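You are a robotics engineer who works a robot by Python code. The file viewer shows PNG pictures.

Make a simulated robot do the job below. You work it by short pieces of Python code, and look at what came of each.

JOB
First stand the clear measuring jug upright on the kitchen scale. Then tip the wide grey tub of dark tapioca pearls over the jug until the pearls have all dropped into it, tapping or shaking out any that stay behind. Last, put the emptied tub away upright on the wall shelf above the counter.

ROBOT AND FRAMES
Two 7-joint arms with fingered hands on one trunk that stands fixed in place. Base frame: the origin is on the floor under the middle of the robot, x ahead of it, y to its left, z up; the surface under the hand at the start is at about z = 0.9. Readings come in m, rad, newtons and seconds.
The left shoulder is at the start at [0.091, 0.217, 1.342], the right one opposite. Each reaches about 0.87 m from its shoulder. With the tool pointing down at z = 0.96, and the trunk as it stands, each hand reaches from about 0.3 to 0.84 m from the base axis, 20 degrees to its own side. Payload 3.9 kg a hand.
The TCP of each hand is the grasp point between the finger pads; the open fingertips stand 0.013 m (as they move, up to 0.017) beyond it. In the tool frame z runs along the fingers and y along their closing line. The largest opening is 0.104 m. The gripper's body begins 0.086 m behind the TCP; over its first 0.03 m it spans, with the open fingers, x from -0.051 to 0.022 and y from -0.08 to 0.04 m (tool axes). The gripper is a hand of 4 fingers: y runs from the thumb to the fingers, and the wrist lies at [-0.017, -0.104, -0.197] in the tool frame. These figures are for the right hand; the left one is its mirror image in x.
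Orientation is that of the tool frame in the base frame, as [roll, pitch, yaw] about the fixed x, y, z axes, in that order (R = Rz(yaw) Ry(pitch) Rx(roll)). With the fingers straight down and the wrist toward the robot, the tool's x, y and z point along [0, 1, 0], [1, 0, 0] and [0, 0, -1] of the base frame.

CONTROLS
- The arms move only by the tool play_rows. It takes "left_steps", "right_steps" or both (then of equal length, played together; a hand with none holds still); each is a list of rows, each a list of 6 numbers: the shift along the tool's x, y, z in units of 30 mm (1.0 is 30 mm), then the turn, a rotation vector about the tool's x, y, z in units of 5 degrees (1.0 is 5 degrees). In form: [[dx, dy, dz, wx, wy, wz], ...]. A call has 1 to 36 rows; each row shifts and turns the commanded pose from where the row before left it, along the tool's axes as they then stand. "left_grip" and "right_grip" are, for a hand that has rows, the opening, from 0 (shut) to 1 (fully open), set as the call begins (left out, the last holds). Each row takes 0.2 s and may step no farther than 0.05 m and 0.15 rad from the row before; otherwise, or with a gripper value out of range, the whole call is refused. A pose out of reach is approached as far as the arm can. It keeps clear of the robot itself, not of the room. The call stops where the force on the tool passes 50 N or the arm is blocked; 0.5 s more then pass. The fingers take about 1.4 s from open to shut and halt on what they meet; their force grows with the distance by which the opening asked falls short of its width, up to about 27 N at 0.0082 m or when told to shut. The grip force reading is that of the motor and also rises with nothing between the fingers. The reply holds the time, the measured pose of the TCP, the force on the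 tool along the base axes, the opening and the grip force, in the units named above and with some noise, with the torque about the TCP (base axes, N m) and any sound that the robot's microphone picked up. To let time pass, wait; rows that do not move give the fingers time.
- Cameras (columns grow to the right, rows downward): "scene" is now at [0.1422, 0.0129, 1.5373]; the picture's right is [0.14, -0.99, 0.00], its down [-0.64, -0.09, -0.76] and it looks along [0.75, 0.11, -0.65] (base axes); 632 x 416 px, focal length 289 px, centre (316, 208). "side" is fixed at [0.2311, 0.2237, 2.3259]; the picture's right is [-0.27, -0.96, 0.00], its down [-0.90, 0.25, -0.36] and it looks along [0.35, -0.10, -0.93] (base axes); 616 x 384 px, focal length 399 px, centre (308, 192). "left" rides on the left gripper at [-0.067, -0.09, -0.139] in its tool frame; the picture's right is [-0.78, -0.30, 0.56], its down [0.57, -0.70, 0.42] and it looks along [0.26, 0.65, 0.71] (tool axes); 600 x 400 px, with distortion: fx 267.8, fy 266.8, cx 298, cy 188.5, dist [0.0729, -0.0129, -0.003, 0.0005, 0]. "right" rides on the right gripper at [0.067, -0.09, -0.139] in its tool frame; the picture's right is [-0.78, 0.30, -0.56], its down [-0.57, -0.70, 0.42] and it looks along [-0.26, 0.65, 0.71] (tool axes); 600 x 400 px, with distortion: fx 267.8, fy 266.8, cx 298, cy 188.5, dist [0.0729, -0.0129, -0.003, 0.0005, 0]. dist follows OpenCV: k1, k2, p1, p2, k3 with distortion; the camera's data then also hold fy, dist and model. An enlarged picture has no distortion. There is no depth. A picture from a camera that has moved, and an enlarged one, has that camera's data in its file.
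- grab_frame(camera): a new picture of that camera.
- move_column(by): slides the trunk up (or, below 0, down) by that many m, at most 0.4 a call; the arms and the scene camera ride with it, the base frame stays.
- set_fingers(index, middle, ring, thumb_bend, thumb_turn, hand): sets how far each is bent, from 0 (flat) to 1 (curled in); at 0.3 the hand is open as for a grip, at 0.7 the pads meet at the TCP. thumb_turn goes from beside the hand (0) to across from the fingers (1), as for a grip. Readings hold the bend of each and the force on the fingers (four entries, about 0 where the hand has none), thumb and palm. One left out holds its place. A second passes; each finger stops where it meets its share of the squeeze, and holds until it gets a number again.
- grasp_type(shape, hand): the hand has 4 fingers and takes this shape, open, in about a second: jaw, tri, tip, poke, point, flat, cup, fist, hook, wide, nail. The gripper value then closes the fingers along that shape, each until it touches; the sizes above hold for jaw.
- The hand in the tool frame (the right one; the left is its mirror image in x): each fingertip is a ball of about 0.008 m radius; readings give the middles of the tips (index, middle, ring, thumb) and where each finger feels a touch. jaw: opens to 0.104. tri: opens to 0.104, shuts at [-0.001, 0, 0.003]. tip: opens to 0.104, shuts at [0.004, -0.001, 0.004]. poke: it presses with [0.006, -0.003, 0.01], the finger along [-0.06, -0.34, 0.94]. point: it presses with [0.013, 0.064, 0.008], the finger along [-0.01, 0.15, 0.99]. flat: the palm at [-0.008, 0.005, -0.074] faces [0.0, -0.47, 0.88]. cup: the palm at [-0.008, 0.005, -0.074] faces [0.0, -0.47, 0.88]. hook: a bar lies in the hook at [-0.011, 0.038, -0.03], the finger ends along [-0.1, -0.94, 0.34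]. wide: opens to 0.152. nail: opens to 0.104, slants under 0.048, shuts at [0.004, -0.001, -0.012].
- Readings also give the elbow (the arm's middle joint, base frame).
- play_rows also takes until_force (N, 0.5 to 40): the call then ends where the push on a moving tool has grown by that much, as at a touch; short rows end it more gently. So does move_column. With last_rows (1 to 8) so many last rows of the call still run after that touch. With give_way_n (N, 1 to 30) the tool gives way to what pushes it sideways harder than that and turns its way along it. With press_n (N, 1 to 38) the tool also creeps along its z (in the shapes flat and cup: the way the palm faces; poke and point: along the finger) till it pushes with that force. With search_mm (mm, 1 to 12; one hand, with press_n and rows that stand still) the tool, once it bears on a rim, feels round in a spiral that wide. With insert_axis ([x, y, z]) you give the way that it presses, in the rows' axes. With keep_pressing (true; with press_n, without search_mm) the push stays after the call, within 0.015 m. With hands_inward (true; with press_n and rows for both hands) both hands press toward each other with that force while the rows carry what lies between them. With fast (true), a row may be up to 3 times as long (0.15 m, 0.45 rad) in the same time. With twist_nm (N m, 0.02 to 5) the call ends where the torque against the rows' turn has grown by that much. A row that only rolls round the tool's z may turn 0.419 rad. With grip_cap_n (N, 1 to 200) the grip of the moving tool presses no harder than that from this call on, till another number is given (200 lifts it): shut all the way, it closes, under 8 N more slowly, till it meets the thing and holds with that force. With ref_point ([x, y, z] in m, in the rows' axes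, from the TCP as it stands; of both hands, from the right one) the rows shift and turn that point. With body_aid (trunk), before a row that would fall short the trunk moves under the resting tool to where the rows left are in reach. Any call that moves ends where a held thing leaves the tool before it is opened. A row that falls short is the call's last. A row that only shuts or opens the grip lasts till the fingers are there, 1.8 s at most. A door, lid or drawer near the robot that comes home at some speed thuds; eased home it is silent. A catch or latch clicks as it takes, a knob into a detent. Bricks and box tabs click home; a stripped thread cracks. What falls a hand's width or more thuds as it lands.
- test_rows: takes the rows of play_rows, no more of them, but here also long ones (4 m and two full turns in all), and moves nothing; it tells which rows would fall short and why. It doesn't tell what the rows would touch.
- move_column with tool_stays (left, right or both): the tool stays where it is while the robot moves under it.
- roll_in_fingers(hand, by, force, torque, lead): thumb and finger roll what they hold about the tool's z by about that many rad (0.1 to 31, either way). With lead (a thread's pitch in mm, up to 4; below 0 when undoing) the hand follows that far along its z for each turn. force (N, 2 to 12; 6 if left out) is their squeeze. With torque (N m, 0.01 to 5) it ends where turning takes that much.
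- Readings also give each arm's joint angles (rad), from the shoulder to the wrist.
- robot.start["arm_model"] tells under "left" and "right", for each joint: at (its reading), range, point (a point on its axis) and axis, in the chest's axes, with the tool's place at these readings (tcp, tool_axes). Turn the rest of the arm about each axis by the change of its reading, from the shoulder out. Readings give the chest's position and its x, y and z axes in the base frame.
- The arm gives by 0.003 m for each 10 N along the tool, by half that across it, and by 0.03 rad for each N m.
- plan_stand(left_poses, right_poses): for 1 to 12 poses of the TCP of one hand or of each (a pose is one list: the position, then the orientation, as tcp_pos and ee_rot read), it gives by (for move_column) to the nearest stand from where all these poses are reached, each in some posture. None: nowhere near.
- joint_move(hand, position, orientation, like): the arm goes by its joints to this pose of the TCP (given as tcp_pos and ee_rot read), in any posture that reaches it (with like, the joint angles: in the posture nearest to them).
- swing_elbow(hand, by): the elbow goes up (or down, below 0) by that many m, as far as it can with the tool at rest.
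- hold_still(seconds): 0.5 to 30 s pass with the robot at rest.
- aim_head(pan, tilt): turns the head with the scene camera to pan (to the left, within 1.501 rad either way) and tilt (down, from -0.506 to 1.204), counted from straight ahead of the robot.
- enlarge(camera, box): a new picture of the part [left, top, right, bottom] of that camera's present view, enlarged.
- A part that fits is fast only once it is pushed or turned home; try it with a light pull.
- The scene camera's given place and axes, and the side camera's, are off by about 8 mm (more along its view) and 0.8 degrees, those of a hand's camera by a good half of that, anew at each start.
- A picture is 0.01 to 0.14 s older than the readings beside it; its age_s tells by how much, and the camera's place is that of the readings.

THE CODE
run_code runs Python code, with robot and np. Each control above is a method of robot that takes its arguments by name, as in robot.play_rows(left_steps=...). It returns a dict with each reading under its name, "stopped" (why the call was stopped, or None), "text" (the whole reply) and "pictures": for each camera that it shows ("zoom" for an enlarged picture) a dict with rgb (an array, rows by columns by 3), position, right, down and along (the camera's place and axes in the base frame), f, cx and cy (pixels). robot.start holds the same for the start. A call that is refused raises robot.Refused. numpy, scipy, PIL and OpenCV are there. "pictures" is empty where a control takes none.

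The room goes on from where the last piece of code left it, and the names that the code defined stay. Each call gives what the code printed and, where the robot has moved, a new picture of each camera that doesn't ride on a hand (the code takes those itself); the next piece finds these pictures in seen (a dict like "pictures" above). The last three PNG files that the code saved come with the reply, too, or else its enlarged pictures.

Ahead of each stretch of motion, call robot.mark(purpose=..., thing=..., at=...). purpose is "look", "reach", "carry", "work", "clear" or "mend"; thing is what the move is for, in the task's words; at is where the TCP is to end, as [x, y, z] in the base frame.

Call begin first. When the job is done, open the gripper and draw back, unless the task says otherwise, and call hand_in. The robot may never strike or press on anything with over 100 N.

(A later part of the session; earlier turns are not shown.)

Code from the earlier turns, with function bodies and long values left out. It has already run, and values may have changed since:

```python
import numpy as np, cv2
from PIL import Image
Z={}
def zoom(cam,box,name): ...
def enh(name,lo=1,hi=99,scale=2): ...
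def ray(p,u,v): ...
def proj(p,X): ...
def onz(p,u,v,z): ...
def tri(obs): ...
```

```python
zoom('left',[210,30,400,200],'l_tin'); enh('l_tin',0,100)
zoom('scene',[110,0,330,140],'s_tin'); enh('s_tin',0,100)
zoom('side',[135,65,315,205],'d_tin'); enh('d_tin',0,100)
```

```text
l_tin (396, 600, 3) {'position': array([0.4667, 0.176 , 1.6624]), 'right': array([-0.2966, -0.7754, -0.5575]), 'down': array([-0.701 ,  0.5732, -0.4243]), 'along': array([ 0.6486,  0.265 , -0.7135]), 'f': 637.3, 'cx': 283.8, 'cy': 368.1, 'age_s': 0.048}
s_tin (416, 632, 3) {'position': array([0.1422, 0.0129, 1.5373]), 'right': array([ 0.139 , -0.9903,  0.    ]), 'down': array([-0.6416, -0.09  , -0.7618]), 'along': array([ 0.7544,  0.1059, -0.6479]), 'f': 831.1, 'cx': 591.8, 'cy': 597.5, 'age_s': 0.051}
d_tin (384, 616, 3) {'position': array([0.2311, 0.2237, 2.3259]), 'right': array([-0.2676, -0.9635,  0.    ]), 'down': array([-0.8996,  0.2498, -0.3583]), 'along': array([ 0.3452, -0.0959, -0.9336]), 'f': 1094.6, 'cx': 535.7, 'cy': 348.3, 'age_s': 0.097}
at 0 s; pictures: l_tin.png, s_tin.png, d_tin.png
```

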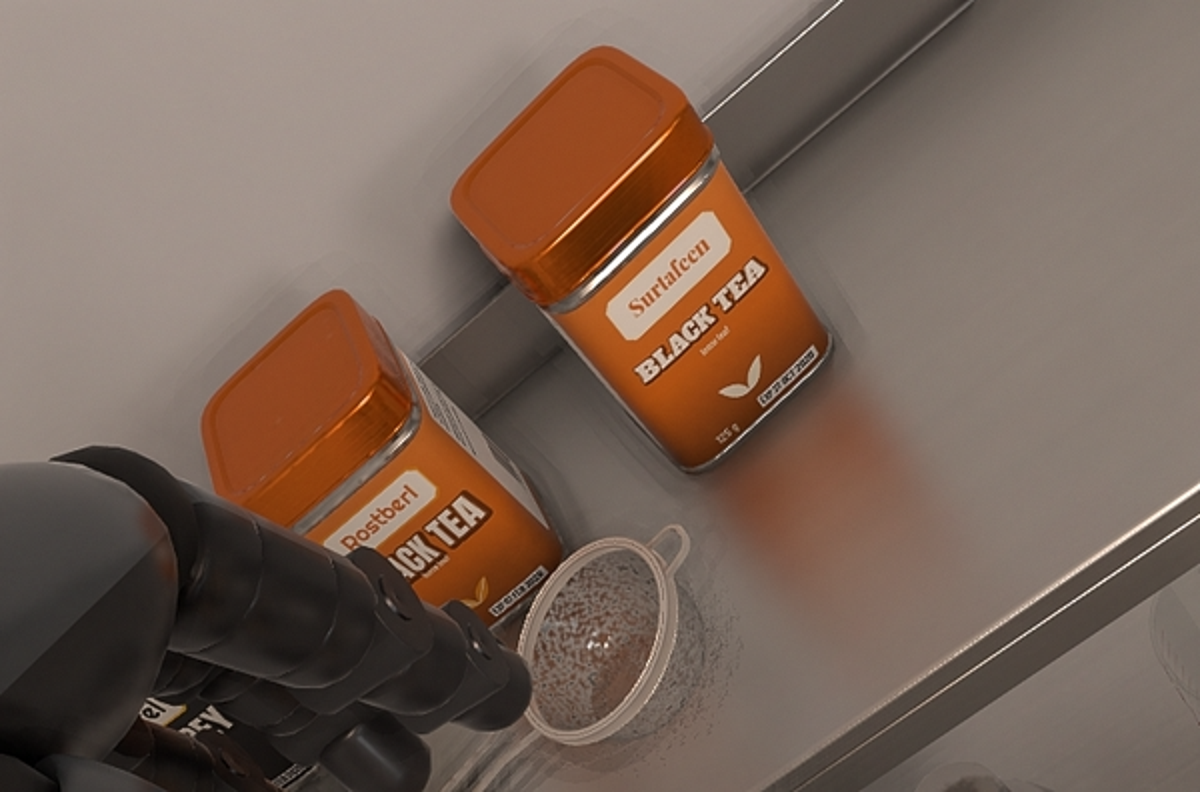

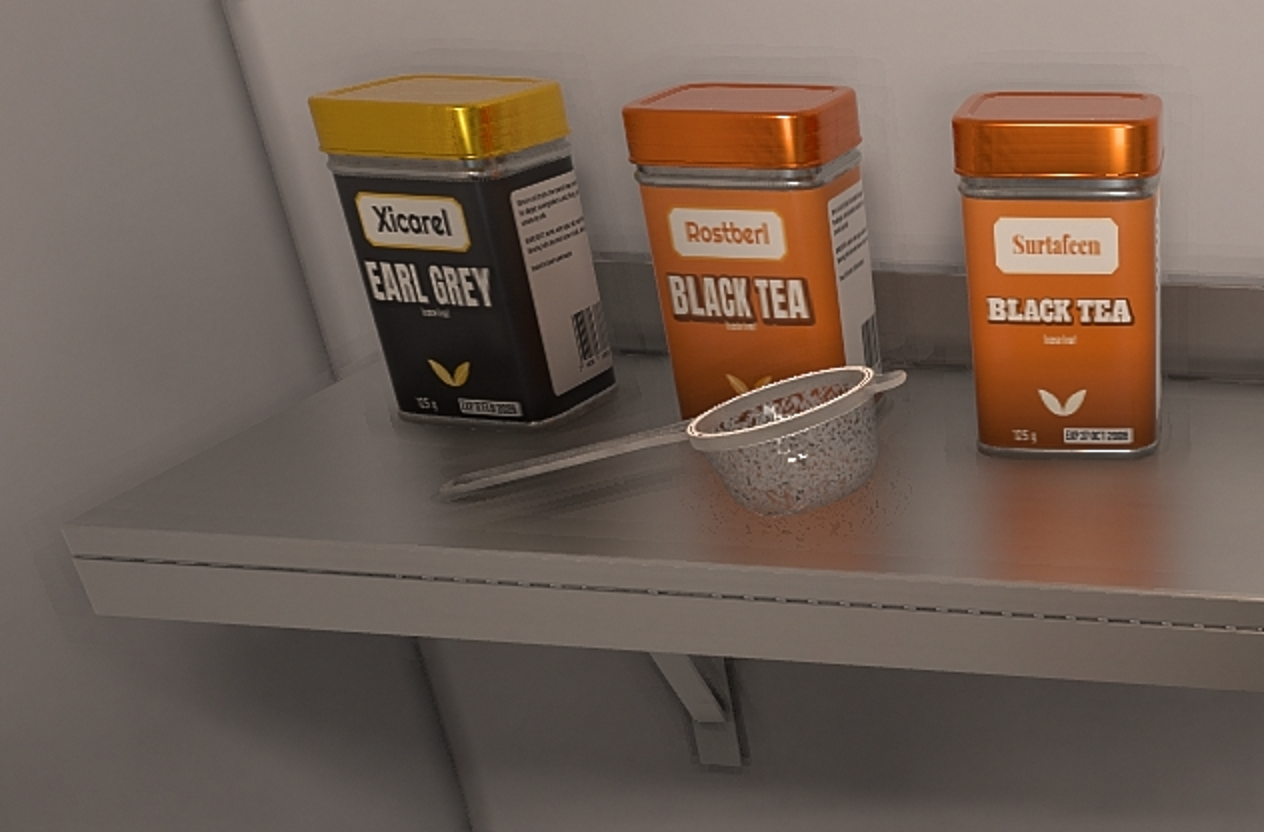

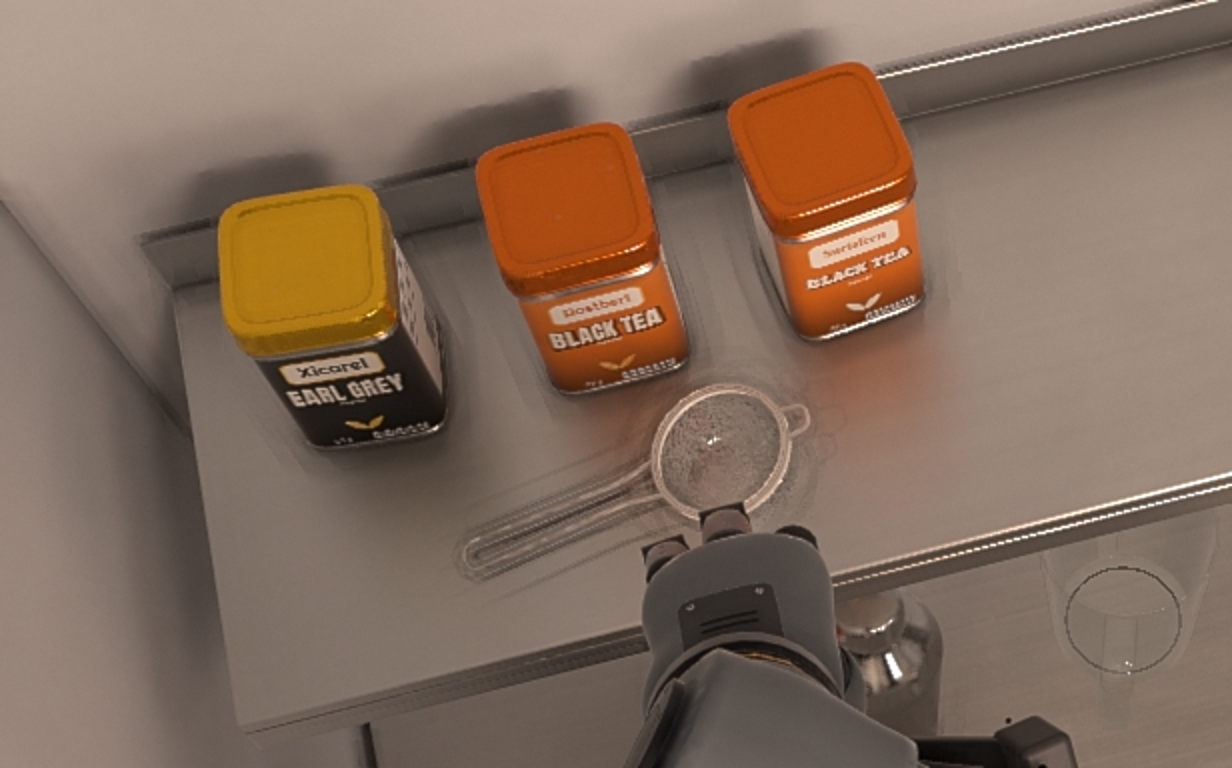

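```python
zoom('side',[335,150,475,250],'d_right'); enh('d_right',0,100)
zoom('scene',[345,190,560,320],'s_right'); enh('s_right',0,100)
zoom('side',[270,20,570,170],'d_cups'); enh('d_cups',0,100)
```

```text
d_right (384, 616, 3) {'position': array([0.2311, 0.2237, 2.3259]), 'right': array([-0.2676, -0.9635,  0.    ]), 'down': array([-0.8996,  0.2498, -0.3583]), 'along': array([ 0.3452, -0.0959, -0.9336]), 'f': 1532.4, 'cx': -64.5, 'cy': 161.3, 'age_s': 0.097}
s_right (416, 632, 3) {'position': array([0.1422, 0.0129, 1.5373]), 'right': array([ 0.139 , -0.9903,  0.    ]), 'down': array([-0.6416, -0.09  , -0.7618]), 'along': array([ 0.7544,  0.1059, -0.6479]), 'f': 850.5, 'cx': -85.2, 'cy': 69.8, 'age_s': 0.051}
d_cups (384, 616, 3) {'position': array([0.2311, 0.2237, 2.3259]), 'right': array([-0.2676, -0.9635,  0.    ]), 'down': array([-0.8996,  0.2498, -0.3583]), 'along': array([ 0.3452, -0.0959, -0.9336]), 'f': 819.4, 'cx': 78.0, 'cy': 391.2, 'age_s': 0.097}
at 0 s; pictures: d_right.png, s_right.png, d_cups.png
```

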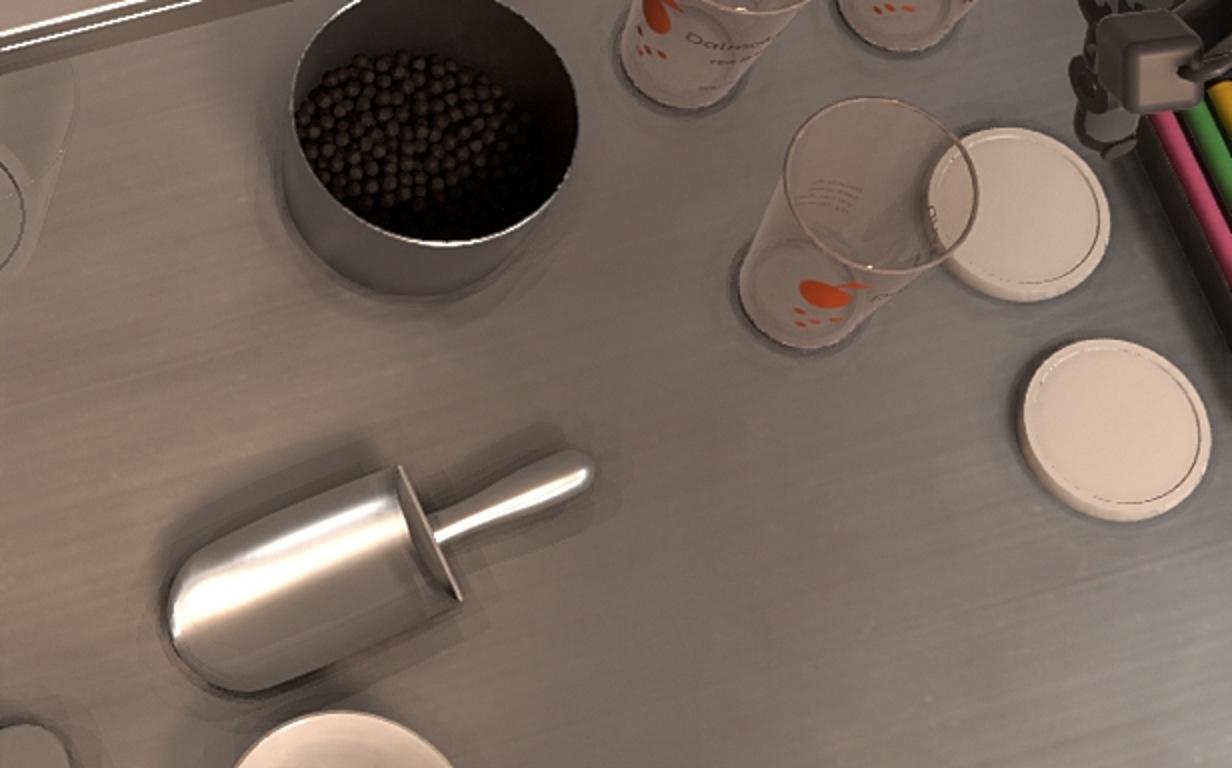

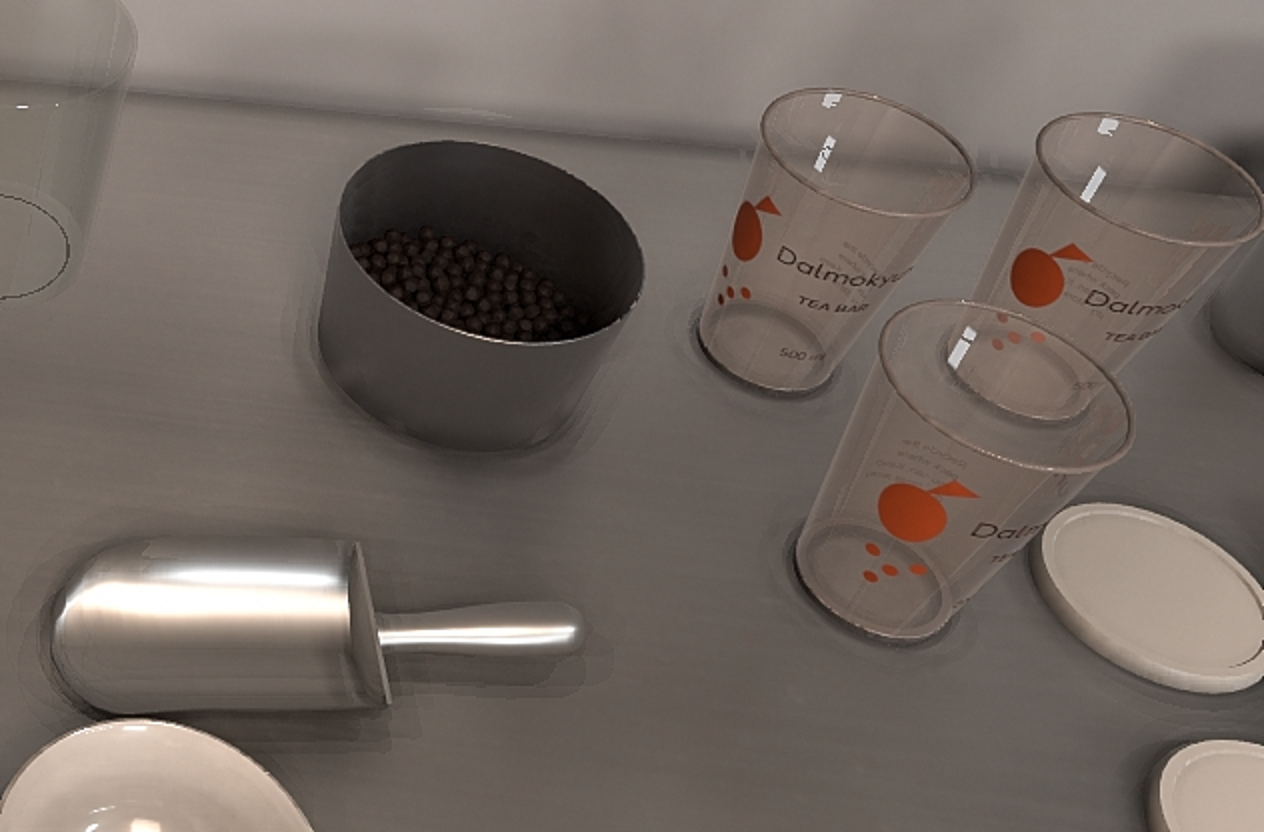

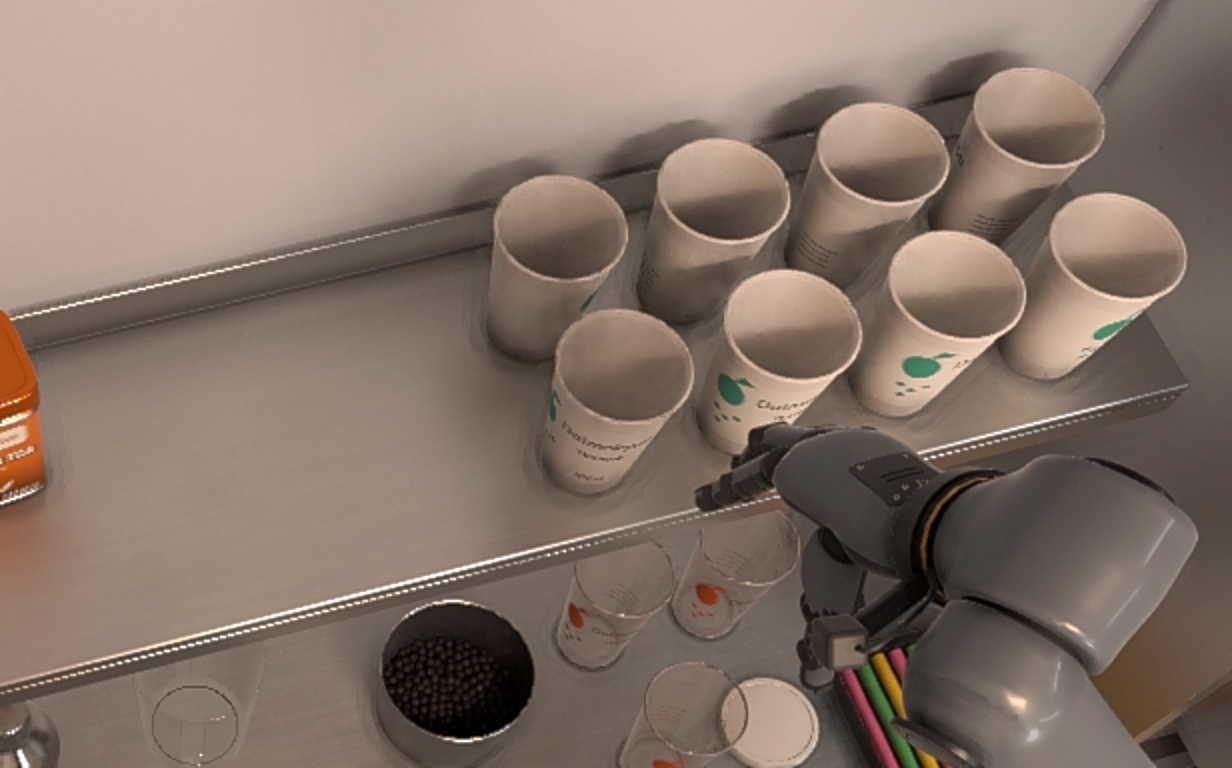

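```python
from scipy.optimize import least_squares
from scipy.spatial.transform import Rotation as Rot
camof=lambda n:{'s':0,'d':1,'l':2,'r':3}[n[0]]
def corr(name,C):
    p=dict(Z[name]); c=C[camof(name)]
    B=np.c_[p['right'],p['down'],p['along']]
    p['position']=np.array(p['position'])+B@c[:3]
    B2=B@Rot.from_rotvec(c[3:]).as_matrix()
    p['right'],p['down'],p['along']=B2[:,0],B2[:,1],B2[:,2]
    return p
PTS={
'T':[('d_scale',639,556),('s_scale2',511,677)],
'dTL':[('d_scale',440,584),('s_scale2',272,598)],
'dTR':[('d_scale',576,546),('s_scale2',444,626)],
'dBR':[('d_scale',588,601),('s_scale2',430,704)],
'dBL':[('d_scale',454,640),('s_scale2',252,674)],
'H':[('l_scale',508,330),('d_scale',362,208),('s_scale2',419,183)],
'r':[('l_scale',608,285),('d_scale',441,187),('s_scale2',505,195)],
'leaf':[('l_tin',750,391),('s_tin',1062,415),('d_tin',865,311)],
'label':[('l_tin',669,276),('s_tin',1056,246),('d_tin',854,245)],
'sc1':[('r_shk',464,633),('d_right',400,466),('s_right',358,543)],
'sc2':[('r_shk',408,729),('d_right',461,600),('s_right',389,703)],
'shc':[('s_tin',63,529),('d_tin',243,730)],
'exp':[('l_tin',787,377),('s_tin',1098,435),('d_tin',891,310)],
'dot':[('d_tub',953,261),('s_right',745,293),('r_tub',975,596)],
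'dot2':[('d_right',835,321),('s_right',918,569)],
'bar':[('d_cups',600,455),('r_shk',902,314)],
'shk':[('l_shk',338,164),('s_shk',510,89),('r_shk',158,61)],
}
CIR={
'tubrim':([0.76,-0.21,0.97,0.065],{
 'r_tub':[(600,132),(720,166),(810,245),(856,380),(820,505),(740,582),(615,618),(500,595),(410,527),(350,380),(375,265),(460,170)],
 'l_tub':[(442,375),(480,272),(600,178),(740,127),(870,113),(1020,131),(1150,185),(1130,480),(1000,547),(820,580),(650,562),(520,505)],
 'd_tub':[(590,153),(700,180),(790,258),(824,360),(795,463),(720,528),(620,553),(520,531),(430,462),(385,340),(410,247),(490,176)],
 's_right':[(450,141),(540,161),(615,212),(644,272),(610,326),(530,343),(440,324),(370,277),(339,215),(370,161)]}),
'ring':([0.82,0.02,0.89,0.04],{
 'r_jug':[(586,417),(680,444),(731,525),(690,597),(605,623),(510,595),(461,513),(500,443)],
 'l_jug':[(620,430),(720,459),(764,543),(710,636),(605,670),(500,637),(459,553),(515,462)],
 's_jug2':[(560,513),(660,544),(702,610),(660,676),(580,696),(480,667),(438,598),(480,533)],
 'd_jug':[(292*2,118*2),(359*2,178*2),(292*2,241*2),(226*2,180*2)]}),
'jugrim':([0.82,0.02,1.03,0.055],{
 'r_jug':[(409,290),(430,215),(480,167),(440,378),(520,440),(620,474),(700,481),(790,455),(850,395),(869,330)],
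 'l_jug':[(291,340),(320,425),(400,490),(520,516),(640,492),(740,433),(795,358),(808,290),(780,205),(700,143)],
 's_jug2':[(387,215),(410,163),(460,124),(420,292),(500,339),(600,358),(700,352),(780,318),(824,240),(800,180)]}),
'jig':([0.68,0.11,0.97,0.022],{
 'l_shk':[(904,463),(935,410),(985,398),(1045,422),(1072,476),(1050,522),(995,538),(930,514)],
 's_shk':[(651,583),(705,542),(761,584),(706,625),(668,553),(745,612)],
 'r_shk':[(116,392),(160,361),(205,392),(165,420)]}),
}
def ang_res(p,X,u,v):
    o,d=ray(p,u/2-0.25,v/2-0.25); w=X-o
    e=w/np.linalg.norm(w)-d
    return np.array([e@p['right'],e@p['down']])
names=list(PTS);cn=list(CIR)
x0=np.r_[np.zeros(24),np.concatenate([tri([(Z[n],u/2,v/2) for n,u,v in PTS[k]])[0] for k in names]),np.concatenate([CIR[k][0] for k in cn])]
sp=np.array([[.005,.005,.008,.008,.008,.008]]*2+[[.003,.003,.004,.0045,.0045,.0045]]*2)
def res(x):
    C=x[:24].reshape(4,6); P=x[24:24+3*len(names)].reshape(-1,3); Q=x[24+3*len(names):].reshape(-1,4)
    cams={n:corr(n,C) for n in Z}
    r=[(C/sp).ravel()]
    for k,X in zip(names,P):
        for n,u,v in PTS[k]:
            r.append(ang_res(cams[n],X,u,v)*cams[n]['f']/1.0)
    for k,q in zip(cn,Q):
        for n,l in CIR[k][1].items():
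            for u,v in l:
                X=onz(cams[n],u/2-.25,v/2-.25,q[2]); r.append([(np.linalg.norm(X[:2]-q[:2])-q[3])/0.001])
    # scale top is level
    zs=P[:7,2]; r.append((zs-zs.mean())/0.001)
    return np.concatenate(r)
sol=least_squares(res,x0,loss='soft_l1')
x=sol.x;C=x[:24].reshape(4,6);P=x[24:24+3*len(names)].reshape(-1,3);Q=x[24+3*len(names):].reshape(-1,4)
print(C, np.sqrt(np.mean(sol.fun**2)),np.abs(sol.fun).max())
for k,X in zip(names,P):print(k,X)
for k,X in zip(cn,Q):print(k,X)
cams={n:corr(n,C) for n in Z}
```

```text
[[-0.0044 -0.0018 -0.0031  0.0026 -0.0036 -0.0083]
 [-0.0021  0.0012 -0.0054  0.0058  0.0008  0.0031]
 [ 0.0029 -0.0029 -0.0011  0.001   0.0074 -0.0009]
 [-0.0017  0.      0.0014 -0.0007 -0.007  -0.0008]] 0.36408813080578134 1.6426829034640276
T [0.3499 0.078  0.9205]
dTL [0.3618 0.1627 0.9206]
dTR [0.3614 0.1029 0.9207]
dBR [0.3381 0.1032 0.9203]
dBL [0.3382 0.1628 0.9204]
H [0.526  0.1508 0.9205]
r [0.5256 0.1146 0.9206]
leaf [0.8322 0.1682 1.3501]
label [0.8333 0.1679 1.4094]
sc1 [ 0.612  -0.1431  0.9416]
sc2 [ 0.5441 -0.1519  0.9294]
shc [0.6968 0.5146 1.3318]
exp [0.834  0.1546 1.3427]
dot [ 0.7761 -0.3358  0.958 ]
dot2 [ 0.6201 -0.3642  0.9585]
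bar [ 0.7303 -0.2228  1.3858]
shk [0.7741 0.2021 1.1249]
tubrim [ 0.7651 -0.207   0.9877  0.0691]
ring [0.8115 0.0247 0.9045 0.0404]
jugrim [0.812  0.0245 1.0479 0.0597]
jig [0.6452 0.1027 0.9914 0.0214]
at 0 s; pictures: none, as the robot has not moved
```

```python
def T(*obs): return tri([(cams[n],u/2-.25,v/2-.25) for n,u,v in obs])
def OZ(n,u,v,z): return onz(cams[n],u/2-.25,v/2-.25,z)
def fitc(obs,z=None,init=None):
    def f(q):
        zz=q[3] if z is None else z
        return [np.linalg.norm(OZ(n,u,v,zz)[:2]-q[:2])-q[2] for n,l in obs.items() for u,v in l]
    n0=list(obs)[0]
    c=np.mean([OZ(n0,u,v,z or init) for u,v in obs[n0]],0)
    s=least_squares(f,[c[0],c[1],0.04]+([init] if z is None else []))
    return s.x,np.abs(s.fun).max()
print('tub foot',fitc({'r_tub':[(304,450),(330,555),(420,638),(530,664)],'l_tub':[(455,570),(530,660),(640,707),(760,720),(900,702),(1020,650)],'d_tub':[(372,470),(410,560),(490,615),(570,633),(660,615)],'s_right':[(320,335),(360,402),(430,441),(490,451),(545,438)]},init=0.9))
print('tub foot z .903',fitc({'r_tub':[(304,450),(330,555),(420,638),(530,664)],'l_tub':[(455,570),(530,660),(640,707),(760,720),(900,702),(1020,650)],'d_tub':[(372,470),(410,560),(490,615),(570,633),(660,615)],'s_right':[(320,335),(360,402),(430,441),(490,451),(545,438)]},z=0.903))
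print('pearl', T(('r_tub',578,235),('d_tub',553,264),('s_right',428,235)))
print('handle end',T(('r_jug',318,606),('s_jug2',440,715),('l_jug',692,775),('d_jug',283*2,298*2)))
print('handle bend',T(('r_jug',305,470),('s_jug2',447,470),('l_jug',660,650)))
print('handle root',T(('r_jug',455,400),('s_jug2',520,360),('l_jug',608,510)))
print('spout',OZ('s_jug2',700,90,1.048))
print('handle width',OZ('l_jug',562,520,1.035),OZ('l_jug',653,497,1.035),OZ('l_jug',620,680,1.02),OZ('l_jug',712,655,1.02))
print('scale corners',[OZ('d_scale',u,v,0.9205) for u,v in [(208,205),(570,105),(718,595),(335,705)]])
print('shelf edge',[OZ('d_cups',u,v,1.333) for u,v in [(0,685),(400,585),(690,510),(1188,385)]])
print('shelf edge tri')
for z in (1.325,1.33,1.335,1.34):
    print(z,OZ('d_tin',1232,474,z),OZ('l_tin',1200,482,z),OZ('s_tin',1264,596,z),OZ('r_shk',700,300,z))
print('tin foot',T(('l_tin',770,420),('s_tin',1068,457),('d_tin',870,326)))
print('shelf back',OZ('d_cups',250,302,1.333),OZ('l_tin',900,65,1.333),OZ('s_tin',1200,380,1.333))
o,d=ray(cams['s_tin'],1264/2,690/2); print('lip bottom',o+d*(0.697-o[0])/d[0])
print('cup1',fitc({'d_cups':[(556,375),(620,310),(692,372),(630,421)],'r_shk':[(930,200),(975,156),(1060,215),(945,255)]},init=1.47))
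print('cup2',fitc({'d_cups':[(494,228),(555,177),(627,230),(565,279)],'r_shk':[(997,80),(1025,48),(1119,160),(1090,180)]},init=1.47))
print('glassA',fitc({'s_right':[(762,125),(820,88),(975,180),(910,215)],'r_shk':[(805,545),(845,501),(892,555),(850,600)],'d_tub':[(942,70),(1090,197),(1226,95)]},init=1.03))
print('glassB',fitc({'s_right':[(880,345),(940,299),(1134,425),(1060,470)],'d_right':[(784,175),(870,97),(979,200),(890,272)]},init=1.03))
print('bowl',fitc({'s_scale2':[(769,390),(910,247),(1116,430),(960,584)],'d_scale':[(741,230),(870,101),(1019,245),(890,379)]},init=0.96))
print('scoop handle end',T(('d_right',590,468),('s_right',582,628),('r_shk',550,712)))
print('wall',OZ('s_right',400,110,0.903),OZ('s_shk',200,215,0.903))
print('kettle handle',T(('l_scale',150,515),('s_scale2',72,55)))
pS=robot.start['pictures']['scene'];pL=robot.start['pictures']['left']
print('kettle top',tri([(pS,152,228),(pL,345,370)]))
print('counter front',OZ('d_scale',700,655,0.903))
```

```text
tub foot (array([ 0.7649, -0.207 ,  0.0644,  0.9093]), np.float64(0.0011889997248914902))
tub foot z .903 (array([ 0.7669, -0.2079,  0.0634]), np.float64(0.0033111723155147613))
pearl (array([ 0.8022, -0.1923,  0.9627]), [0.013, 0.0167, 0.0087])
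handle end (array([0.7263, 0.056 , 0.9366]), [0.0023, 0.0004, 0.0013, 0.0009])
handle bend (array([0.7223, 0.0573, 1.0307]), [0.0019, 0.0005, 0.0018])
handle root (array([0.7581, 0.0433, 1.0393]), [0.0013, 0.0011, 0.0012])
spout [0.8809 0.0012 1.048 ]
handle width [0.7649 0.0531 1.035 ] [0.7572 0.0338 1.035 ] [0.7273 0.0668 1.02  ] [0.7207 0.0471 1.02  ]
scale corners [array([0.5455, 0.216 , 0.9205]), array([0.5454, 0.0489, 0.9205]), array([0.3257, 0.0504, 0.9205]), array([0.3266, 0.2182, 0.9205])]
shelf edge [array([0.6998, 0.2032, 1.333 ]), array([ 0.6988, -0.0787,  1.333 ]), array([ 0.6998, -0.2928,  1.333 ]), array([ 0.6989, -0.6786,  1.333 ])]
shelf edge tri
1.325 [0.7029 0.0082 1.325 ] [0.7051 0.0817 1.325 ] [0.7187 0.0738 1.325 ] [ 0.7126 -0.1428  1.325 ]
1.33 [0.7005 0.0093 1.33  ] [0.7016 0.0831 1.33  ] [0.7053 0.0725 1.33  ] [ 0.7089 -0.1429  1.33  ]
1.335 [0.6982 0.0103 1.335 ] [0.6981 0.0844 1.335 ] [0.6919 0.0712 1.335 ] [ 0.7052 -0.143   1.335 ]
1.34 [0.6958 0.0114 1.34  ] [0.6946 0.0857 1.34  ] [0.6785 0.0699 1.34  ] [ 0.7015 -0.1432  1.34  ]
tin foot (array([0.8325, 0.1673, 1.3337]), [0.0014, 0.0009, 0.0006])
shelf back [ 0.9518 -0.0481  1.333 ] [0.9531 0.0445 1.333 ] [0.9597 0.1306 1.333 ]
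lip bottom [0.697  0.0703 1.3   ]
cup1 (array([ 0.763 , -0.2379,  0.0444,  1.4375]), np.float64(0.001607856294945753))
cup2 (array([ 0.8762, -0.2376,  0.0441,  1.4395]), np.float64(0.001779883620755679))
glassA (array([ 0.7949, -0.3665,  0.0442,  1.0374]), np.float64(0.0010020613557013974))
glassB (array([ 0.6556, -0.3771,  0.0445,  1.0363]), np.float64(0.0003766701385138904))
bowl (array([ 0.4455, -0.0572,  0.0598,  0.9568]), np.float64(0.0005057837137285304))
scoop handle end (array([ 0.591 , -0.2328,  0.9314]), [0.002, 0.0013, 0.0031])
wall [ 0.9651 -0.2052  0.903 ] [0.9591 0.4408 0.903 ]
kettle handle (array([0.517 , 0.2835, 0.9908]), [0.0016, 0.0016])
kettle top (array([0.5387, 0.4365, 1.0959]), [0.0064, 0.0064])
counter front [0.3054 0.0632 0.903 ]
at 0 s; pictures: none, as the robot has not moved
```

```python
def gam(name,g=0.55,scale=2):
    a=(Z[name]['rgb'].astype(np.float32)/255)**g*255
    Image.fromarray(a.astype(np.uint8)).resize((a.shape[1]*scale,a.shape[0]*scale),Image.BICUBIC).save(name+'.png')
zoom('right',[230,90,600,390],'r_hand'); gam('r_hand')
zoom('side',[425,85,600,215],'d_hand'); gam('d_hand')
zoom('side',[160,140,380,380],'d_hand2'); gam('d_hand2')
```

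```text
r_hand (396, 600, 3) {'position': array([ 0.4642, -0.1531,  1.6625]), 'right': array([ 0.2968, -0.7754,  0.5573]), 'down': array([-0.7015, -0.573 , -0.4238]), 'along': array([ 0.6479, -0.2652, -0.714 ]), 'f': 361.4, 'cx': 178.0, 'cy': 131.1, 'age_s': 0.019}
d_hand (384, 616, 3) {'position': array([0.2311, 0.2237, 2.3259]), 'right': array([-0.2676, -0.9635,  0.    ]), 'down': array([-0.8996,  0.2498, -0.3583]), 'along': array([ 0.3452, -0.0959, -0.9336]), 'f': 1178.8, 'cx': -293.8, 'cy': 316.1, 'age_s': 0.097}
d_hand2 (384, 616, 3) {'position': array([0.2311, 0.2237, 2.3259]), 'right': array([-0.2676, -0.9635,  0.    ]), 'down': array([-0.8996,  0.2498, -0.3583]), 'along': array([ 0.3452, -0.0959, -0.9336]), 'f': 638.5, 'cx': 368.8, 'cy': 83.2, 'age_s': 0.097}
at 0 s; pictures: r_hand.png, d_hand.png, d_hand2.png
```

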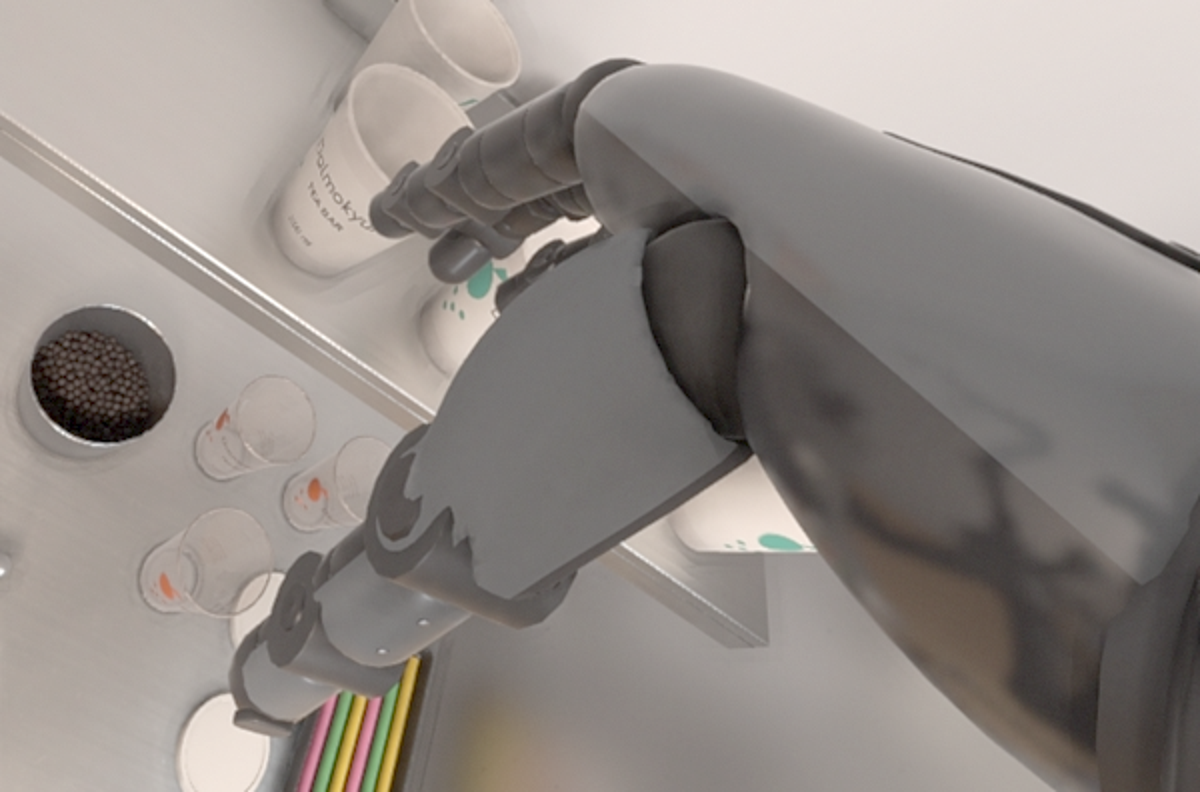

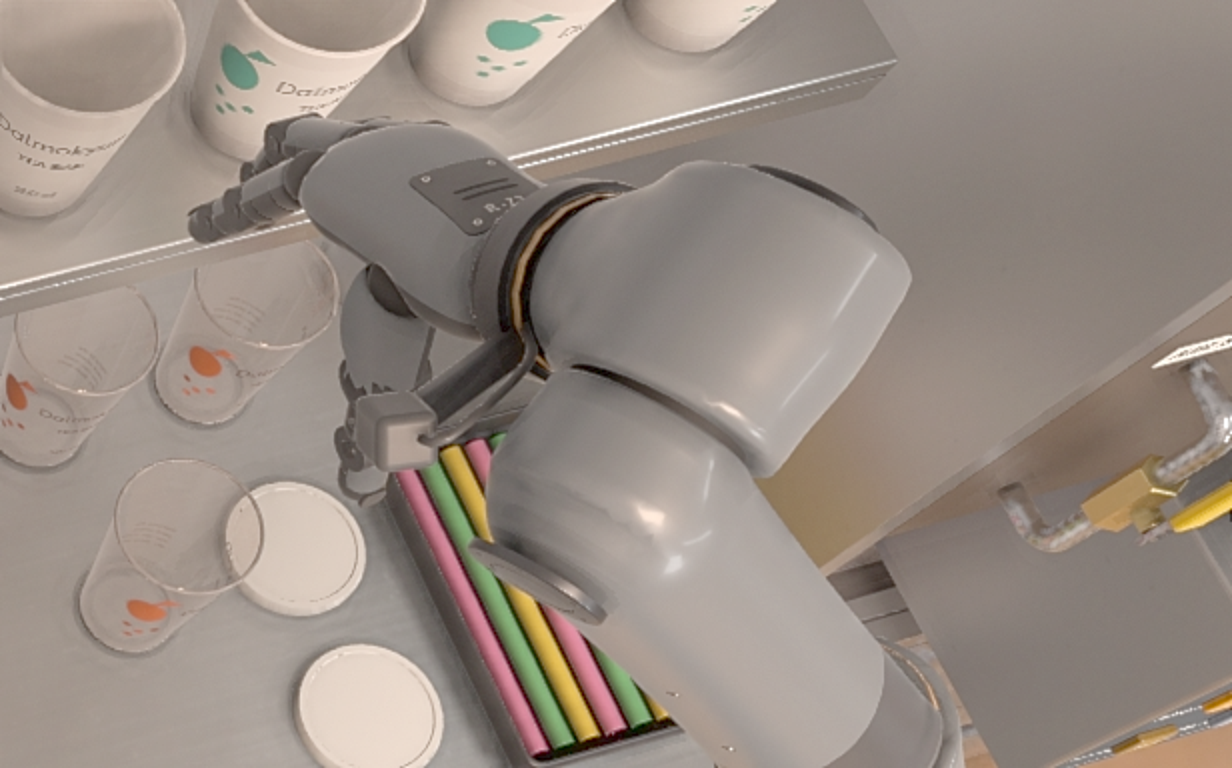

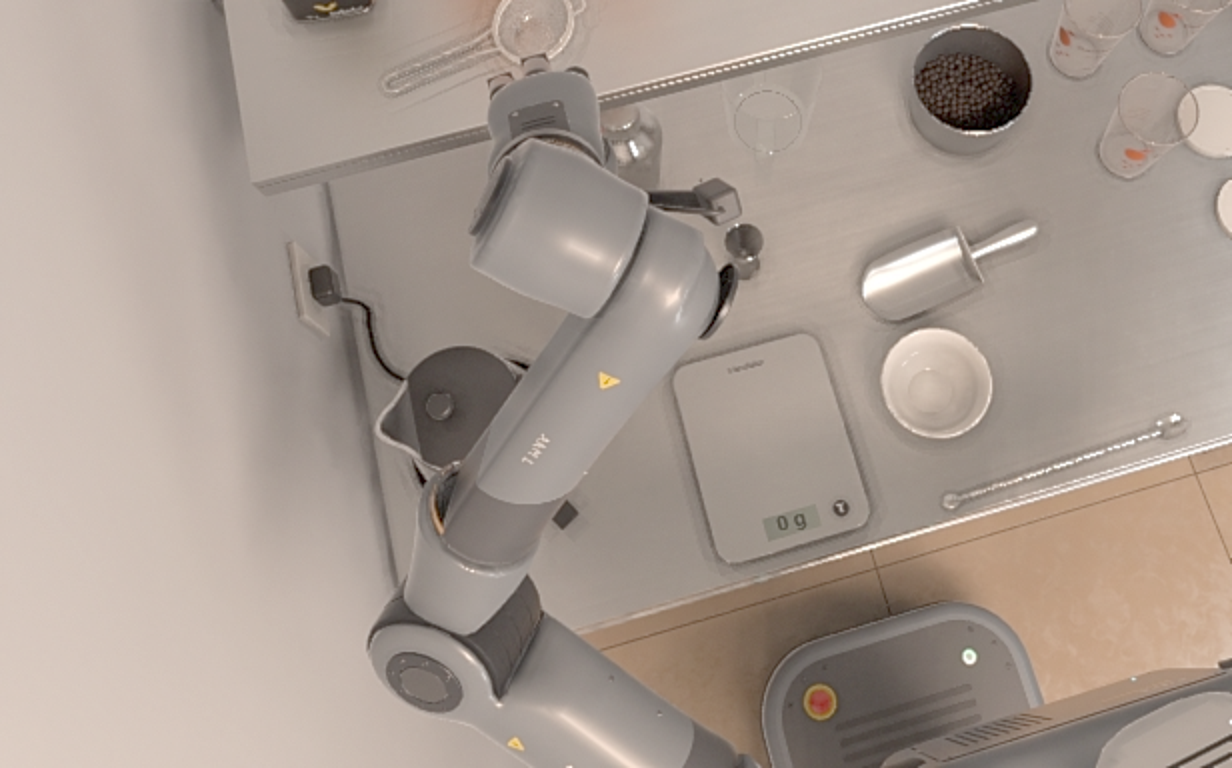

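```python
def RM(rpy): return Rot.from_euler('xyz',rpy).as_matrix()
st=robot.start
Rr=RM(st['right_ee_rot']);pr=np.array(st['right_tcp_pos'])
def intool(name,u,v,xp,R=Rr,p=pr):
    o,d=ray(corr(name,C),u/2-.25,v/2-.25); o=R.T@(o-p); d=R.T@d
    return o+d*(xp-o[0])/d[0]
for lab,u,v,xp in [('tip',390,215,0.012),('dip',400,187,0.019),('pip',447,162,0.02),('mcp',600,110,0.02),('ttip',262,685,0.0),('tip_ip',290,605,0.009),('tmcp',398,515,0.011),('tcmc',700,320,0.005),
  ('th inner1',232,670,0),('th inner2',300,555,0),('th inner3',400,440,0),('th inner4',470,350,0),('th inner5',560,265,0)]:
    print(lab,intool('r_hand',u,v,xp))
cp={k:None for k in 'a'}
print('left wall',OZ('d_hand2',392,580,0.903),OZ('d_hand2',335,270,0.903))
print('kettle knob',tri([(cams['d_hand2'],440/2,405/2),(pS,150,219)]))
AM=st['arm_model']
def fk(side,q,full=False):
    m=AM[side];R=np.eye(3);t=np.zeros(3);pts=[];axs=[]
    for i in range(7):
        a=np.array(m['axis'][i]);a/=np.linalg.norm(a);p=np.array(m['point'][i])
        pts.append(R@p+t);axs.append(R@a)
        Ri=Rot.from_rotvec(a*(q[i]-m['at'][i])).as_matrix()
        t=t+R@(p-Ri@p);R=R@Ri
    P=R@np.array(m['tcp'])+t; Rt=R@np.array(m['tool_axes']).T
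    return (P,Rt,np.array(pts),np.array(axs)) if full else (P,Rt)
chest=np.array(st['chest position'])
for s in('left','right'):
    P,Rt,pts,axs=fk(s,st[s+'_joint angles'],True);print(P+chest,Rt,pts+chest)
    print(np.linalg.norm(pts[3]-pts[1]),np.linalg.norm(pts[5]-pts[3]))
```

```text
tip [0.012  0.0679 0.0105]
dip [ 0.019   0.0615 -0.0064]
pip [ 0.02    0.0501 -0.0322]
mcp [ 0.02    0.0216 -0.0826]
ttip [ 0.     -0.0612  0.0086]
tip_ip [ 0.009  -0.0513 -0.01  ]
tmcp [ 0.011  -0.0404 -0.0407]
tcmc [ 0.005  -0.0188 -0.0905]
th inner1 [ 0.     -0.0582  0.0251]
th inner2 [ 0.     -0.0344  0.0128]
th inner3 [ 0.     -0.0126 -0.0149]
th inner4 [ 0.      0.0047 -0.0322]
th inner5 [ 0.      0.0163 -0.0557]
Traceback (most recent call last):
  File "code12", line 12, in <module>
    print('left wall',OZ('d_hand2',392,580,0.903),OZ('d_hand2',335,270,0.903))
                      ~~^^^^^^^^^^^^^^^^^^^^^^^^^
  File "code10", line 3, in OZ
    def OZ(n,u,v,z): return onz(cams[n],u/2-.25,v/2-.25,z)
                                ~~~~^^^
KeyError: 'd_hand2'
at 0 s; pictures: none, as the robot has not moved
```

```python
from scipy.interpolate import CubicSpline, PchipInterpolator
from scipy.spatial.transform import RotationSpline, Slerp
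cams={n:corr(n,C) for n in Z}
print('left wall',OZ('d_hand2',392,580,0.903),OZ('d_hand2',335,270,0.903))
print('kettle knob',tri([(cams['d_hand2'],440/2,405/2),(pS,150,219)]))
print('bracket',[ (lambda o,d:o+d*(0.95-o[0])/d[0])(*ray(pS,u,v)) for u,v in [(389,145),(236,132),(561,157)]])
AM=st['arm_model']
def fk(side,q,full=False):
    m=AM[side];R=np.eye(3);t=np.zeros(3);pts=[];axs=[]
    for i in range(7):
        a=np.array(m['axis'][i]);a=a/np.linalg.norm(a);p=np.array(m['point'][i])
        pts.append(R@p+t);axs.append(R@a)
        Ri=Rot.from_rotvec(a*(q[i]-m['at'][i])).as_matrix()
        t=t+R@(p-Ri@p);R=R@Ri
    P=R@np.array(m['tcp'])+t; Rt=R@np.array(m['tool_axes']).T
    return (P,Rt,np.array(pts),np.array(axs)) if full else (P,Rt)
chest=np.array(st['chest position'])
def ik_step(side,q,P,R,ch,it=30):
    q=np.array(q,float);rg=np.array(AM[side]['range']);mid=rg.mean(1);half=(rg[:,1]-rg[:,0])/2
    for k in range(it):
        p,Rt,pts,axs=fk(side,q,True)
        e=np.r_[P-ch-p,0.3*Rot.from_matrix(R@Rt.T).as_rotvec()]
        J=np.r_[np.cross(axs,p-pts).T,0.3*axs.T]
        Ji=J.T@np.linalg.inv(J@J.T+1e-5*np.eye(6))
        g=-0.02*((q-mid)/half)**5 if k<5 else 0*q
        q=np.clip(q+Ji@e+(np.eye(7)-Ji@J)@g,rg[:,0],rg[:,1])
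        if k>5 and np.linalg.norm(e)<1e-4:break
    return q,np.linalg.norm(e)
def sideR(hand,yaw,pitch):
    y,p=np.radians([yaw,pitch]);f=np.array([np.cos(y),np.sin(y),0]);l=np.array([-np.sin(y),np.cos(y),0])
    z=np.cos(p)*f-np.sin(p)*np.array([0,0,1.]);yy=l if hand=='left' else -l
    return np.c_[np.cross(yy,z),yy,z]
def path(way,v=0.032,w=0.11,n=None,ramp=0.25):
    """smooth path through (P,R) waypoints, eased at both ends; returns poses (without the first)"""
    Ps=np.array([a for a,b in way]);Rs=Rot.from_matrix([b for a,b in way])
    seg=[max(np.linalg.norm(Ps[i+1]-Ps[i])/v,(Rs[i].inv()*Rs[i+1]).magnitude()/w,1e-3) for i in range(len(way)-1)]
    s=np.r_[0,np.cumsum(seg)]
    cs=PchipInterpolator(s,Ps) if len(way)>2 else (lambda t:Ps[0]+np.outer(t/s[-1],Ps[1]-Ps[0]))
    rv=(Rs[0].inv()*Rs).as_rotvec()
    rs=PchipInterpolator(s,rv) if len(way)>2 else (lambda t:np.outer(t/s[-1],rv[1]))
    if n is None:n=int(np.ceil(s[-1]/(1-ramp)))
    tt=(np.arange(n)+.5)/n;vel=np.minimum(1,np.minimum(tt,1-tt)/ramp) if ramp>0 else np.ones(n)
    t=np.cumsum(vel)/vel.sum()*s[-1]
    return list(zip(cs(t),(Rs[0]*Rot.from_rotvec(rs(t))).as_matrix()))
def rows(P0,R0,poses):
    out=[]
    for P,R in poses:
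        out.append([float(a) for a in np.r_[R0.T@(P-P0)/0.03,Rot.from_matrix(R0.T@R).as_rotvec()/np.radians(5)]]);P0,R0=P,R
    return out
def pose(r,h): return np.array(r[h+'_tcp_pos']),RM(r[h+'_ee_rot'])
# obstacles
CYL={'jug':(0.812,0.0245,0.06,1.048),'handle':(0.74,0.051,0.024,1.045),'tub':(0.765,-0.207,0.069,0.988),'jigger':(0.645,0.103,0.022,0.992),'shaker':(0.774,0.202,0.045,1.09),'shakertop':(0.774,0.202,0.024,1.125),
 'glassA':(0.795,-0.3665,0.045,1.038),'glassB':(0.656,-0.377,0.045,1.038),'bowl':(0.4455,-0.057,0.06,0.957),'kettle':(0.51,0.43,0.085,1.13),'kettleh':(0.515,0.32,0.04,1.09),'scoop':(0.58,-0.09,0.07,0.945),'scooph':(0.585,-0.195,0.04,0.942)}
BOX={'shelf':([0.697,-0.68,1.299],[0.96,0.515,1.333]),'counter':([0.305,-1,0.5],[0.96,0.58,0.903]),'wall':([0.955,-1,0],[1.2,1,3]),'lwall':([-1,0.59,0],[1.2,1,3]),
 'scale':([0.326,0.05,0.9],[0.546,0.217,0.921]),'cups':([0.718,-0.68,1.33],[0.93,-0.192,1.44]),'tins':([0.83,0.128,1.33],[0.91,0.48,1.46]),'strainer':([0.73,0.19,1.33],[0.82,0.42,1.37]),'bracket':([0.74,-0.11,1.2],[0.96,-0.07,1.3])}
def handsph(hand,wide=True):
    S=[];yt,zt=(0.084,-0.013) if wide else (0.0745,-0.005)
    for x in(0.012,-0.011,-0.037):
        for t in np.linspace(0,1,5):S.append((x,0.028+(yt-0.028)*t+0.006*np.sin(np.pi*t),-0.078+(zt+0.078)*t,0.012-0.003*t))
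    for t in np.linspace(0,1,5):S.append((0,-0.025+(-yt+0.025)*t-0.006*np.sin(np.pi*t),-0.085+(zt+0.085)*t,0.018-0.009*t))
    for x in(0.0,-0.028):
        for y,z in[(0.005,-0.098),(-0.025,-0.115)]:S.append((x,y,z,0.023))
    S+=[(-0.017,-0.06,-0.14,0.042),(-0.017,-0.104,-0.197,0.06),(0.067,-0.09,-0.145,0.027)]
    S=np.array(S)
    if hand=='left':S[:,0]*=-1
    return S
def clear(pts,rad,skip=()):
    out={}
    for k,(x,y,r,zt) in CYL.items():
        if k in skip:continue
        a=np.hypot(pts[:,0]-x,pts[:,1]-y)-r;b=pts[:,2]-zt
        out[k]=(np.where((a>0)&(b>0),np.hypot(a,b),np.maximum(a,b))-rad).min()
    for k,(lo,hi) in BOX.items():
        if k in skip:continue
        d=np.maximum(np.array(lo)-pts,pts-np.array(hi))
        out[k]=(np.linalg.norm(np.maximum(d,0),axis=1)+np.minimum(d.max(1),0)-rad).min()
    return out
def check(hand,q,poses,ch,skip=(),extra=None,wide=True,every=3):
    S=handsph(hand,wide)
    if extra is not None:S=np.r_[S,extra]
    worst={}
    for i,(P,R) in enumerate(poses):
        q,e=ik_step(hand,q,P,R,ch);_,_,pts,axs=fk(hand,q,True);pts=pts+ch
        A=[pts[3]+(pts[5]-pts[3])*t for t in np.linspace(0,.8,5)]+[pts[5]+axs[5]*0.05,pts[5]-axs[5]*0.05]
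        c=clear(np.r_[S[:,:3]@R.T+P,A],np.r_[S[:,3],[0.06]*5,0.05,0.05],skip)
        for k,v in c.items():
            if v<worst.get(k,(9,))[0]:worst[k]=(round(float(v),3),i)
        if i%every==0 or i==len(poses)-1:print(i,P.round(3),'q',q.round(2),'elb',pts[3].round(2),'wr',pts[5].round(2),'err %.4f'%e)
    print({k:v for k,v in worst.items() if v[0]<0.05})
    return q
PL,RL=pose(st,'left')
RJ=sideR('left',-30,60)
mid=lambda A,B,t:(Rot.from_matrix(A)*Rot.from_rotvec(Rot.from_matrix(A.T@B).as_rotvec()*t)).as_matrix()
wayL=[(PL,RL),(np.array([0.56,0.15,1.30]),mid(RL,RJ,0.55)),(np.array([0.655,0.05,1.14]),mid(RL,RJ,0.95)),(np.array([0.765,0.025,1.085]),RJ)]
pL1=path(wayL,v=0.036)
GJ=np.array([0.819,0.0205,1.026])
q=check('left',st['left_joint angles'],pL1,chest)
pL2=path([pL1[-1],(np.array([0.805,0.022,1.055]),RJ),(GJ,RJ)],v=0.015)
q=check('left',q,pL2,chest)
print(robot.test_rows(left_steps=rows(PL,RL,pL1+pL2))['text'])
```

```text
left wall [0.4104 0.559  0.903 ] [0.7684 0.5624 0.903 ]
kettle knob (array([0.5332, 0.4299, 1.1221]), [0.0096, 0.0096])
bracket [array([ 0.95  , -0.0952,  1.1183]), array([0.95  , 0.3813, 1.1284]), array([ 0.95  , -0.5749,  1.1162])]
0 [0.556 0.241 1.518] q [ 1.59  1.12 -0.5   1.63  1.35 -1.99  0.74] elb [0.3  0.4  1.43] wr [0.45 0.26 1.71] err 0.0000
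3 [0.556 0.225 1.471] q [ 1.47  1.21 -0.53  1.84  1.36 -1.89  0.98] elb [0.28 0.43 1.41] wr [0.44 0.24 1.66] err 0.0000
6 [0.558 0.187 1.379] q [ 1.28  1.28 -0.61  2.13  1.24 -1.76  1.44] elb [0.27 0.45 1.38] wr [0.43 0.19 1.56] err 0.0000
9 [0.561 0.144 1.288] q [ 1.19  1.2  -0.81  2.28  0.98 -1.74  1.9 ] elb [0.28 0.44 1.35] wr [0.42 0.14 1.46] err 0.0000
12 [0.599 0.089 1.202] q [ 1.18  0.94 -1.08  2.13  0.69 -1.77  2.28] elb [0.32 0.39 1.3 ] wr [0.45 0.07 1.37] err 0.0000
15 [0.662 0.047 1.134] q [ 1.19  0.68 -1.22  1.78  0.54 -1.67  2.44] elb [0.35 0.33 1.27] wr [0.51 0.02 1.3 ] err 0.0000
18 [0.736 0.029 1.095] q [ 1.23  0.48 -1.27  1.35  0.52 -1.48  2.41] elb [0.37 0.27 1.26] wr [ 0.59 -0.01  1.26] err 0.0000
21 [0.765 0.025 1.085] q [ 1.26  0.39 -1.27  1.16  0.52 -1.39  2.36] elb [0.37 0.24 1.26] wr [ 0.61 -0.01  1.25] err 0.0000
{'jug': (0.04, 21), 'shaker': (0.031, 21), 'shelf': (0.003, 21), 'bracket': (0.014, 21)}
0 [0.768 0.025 1.084] q [ 1.26  0.38 -1.27  1.13  0.52 -1.38  2.35] elb [0.37 0.24 1.26] wr [ 0.62 -0.01  1.25] err 0.0000
3 [0.8   0.022 1.061] q [ 1.29  0.23 -1.3   0.83  0.54 -1.23  2.3 ] elb [0.37 0.19 1.25] wr [ 0.65 -0.01  1.22] err 0.0000
6 [0.818 0.021 1.029] q [ 1.33  0.   -1.37  0.38  0.63 -1.02  2.22] elb [0.35 0.13 1.25] wr [ 0.67 -0.01  1.19] err 0.0000
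7 [0.819 0.021 1.026] q [ 1.37 -0.03 -1.55  0.32  0.82 -0.97  2.23] elb [0.35 0.12 1.25] wr [ 0.67 -0.01  1.19] err 0.0000
{'jug': (0.003, 7), 'handle': (0.024, 7), 'shaker': (0.031, 0), 'shelf': (-0.009, 2), 'bracket': (-0.007, 5)}
every row is in reach
left fingertips at the last pose, as now bent (base frame): [[0.858, 0.065, 1.03], [0.842, 0.076, 1.018], [0.822, 0.087, 1.009], [0.789, -0.032, 1.026]]
at 0 s; pictures: scene, side
```

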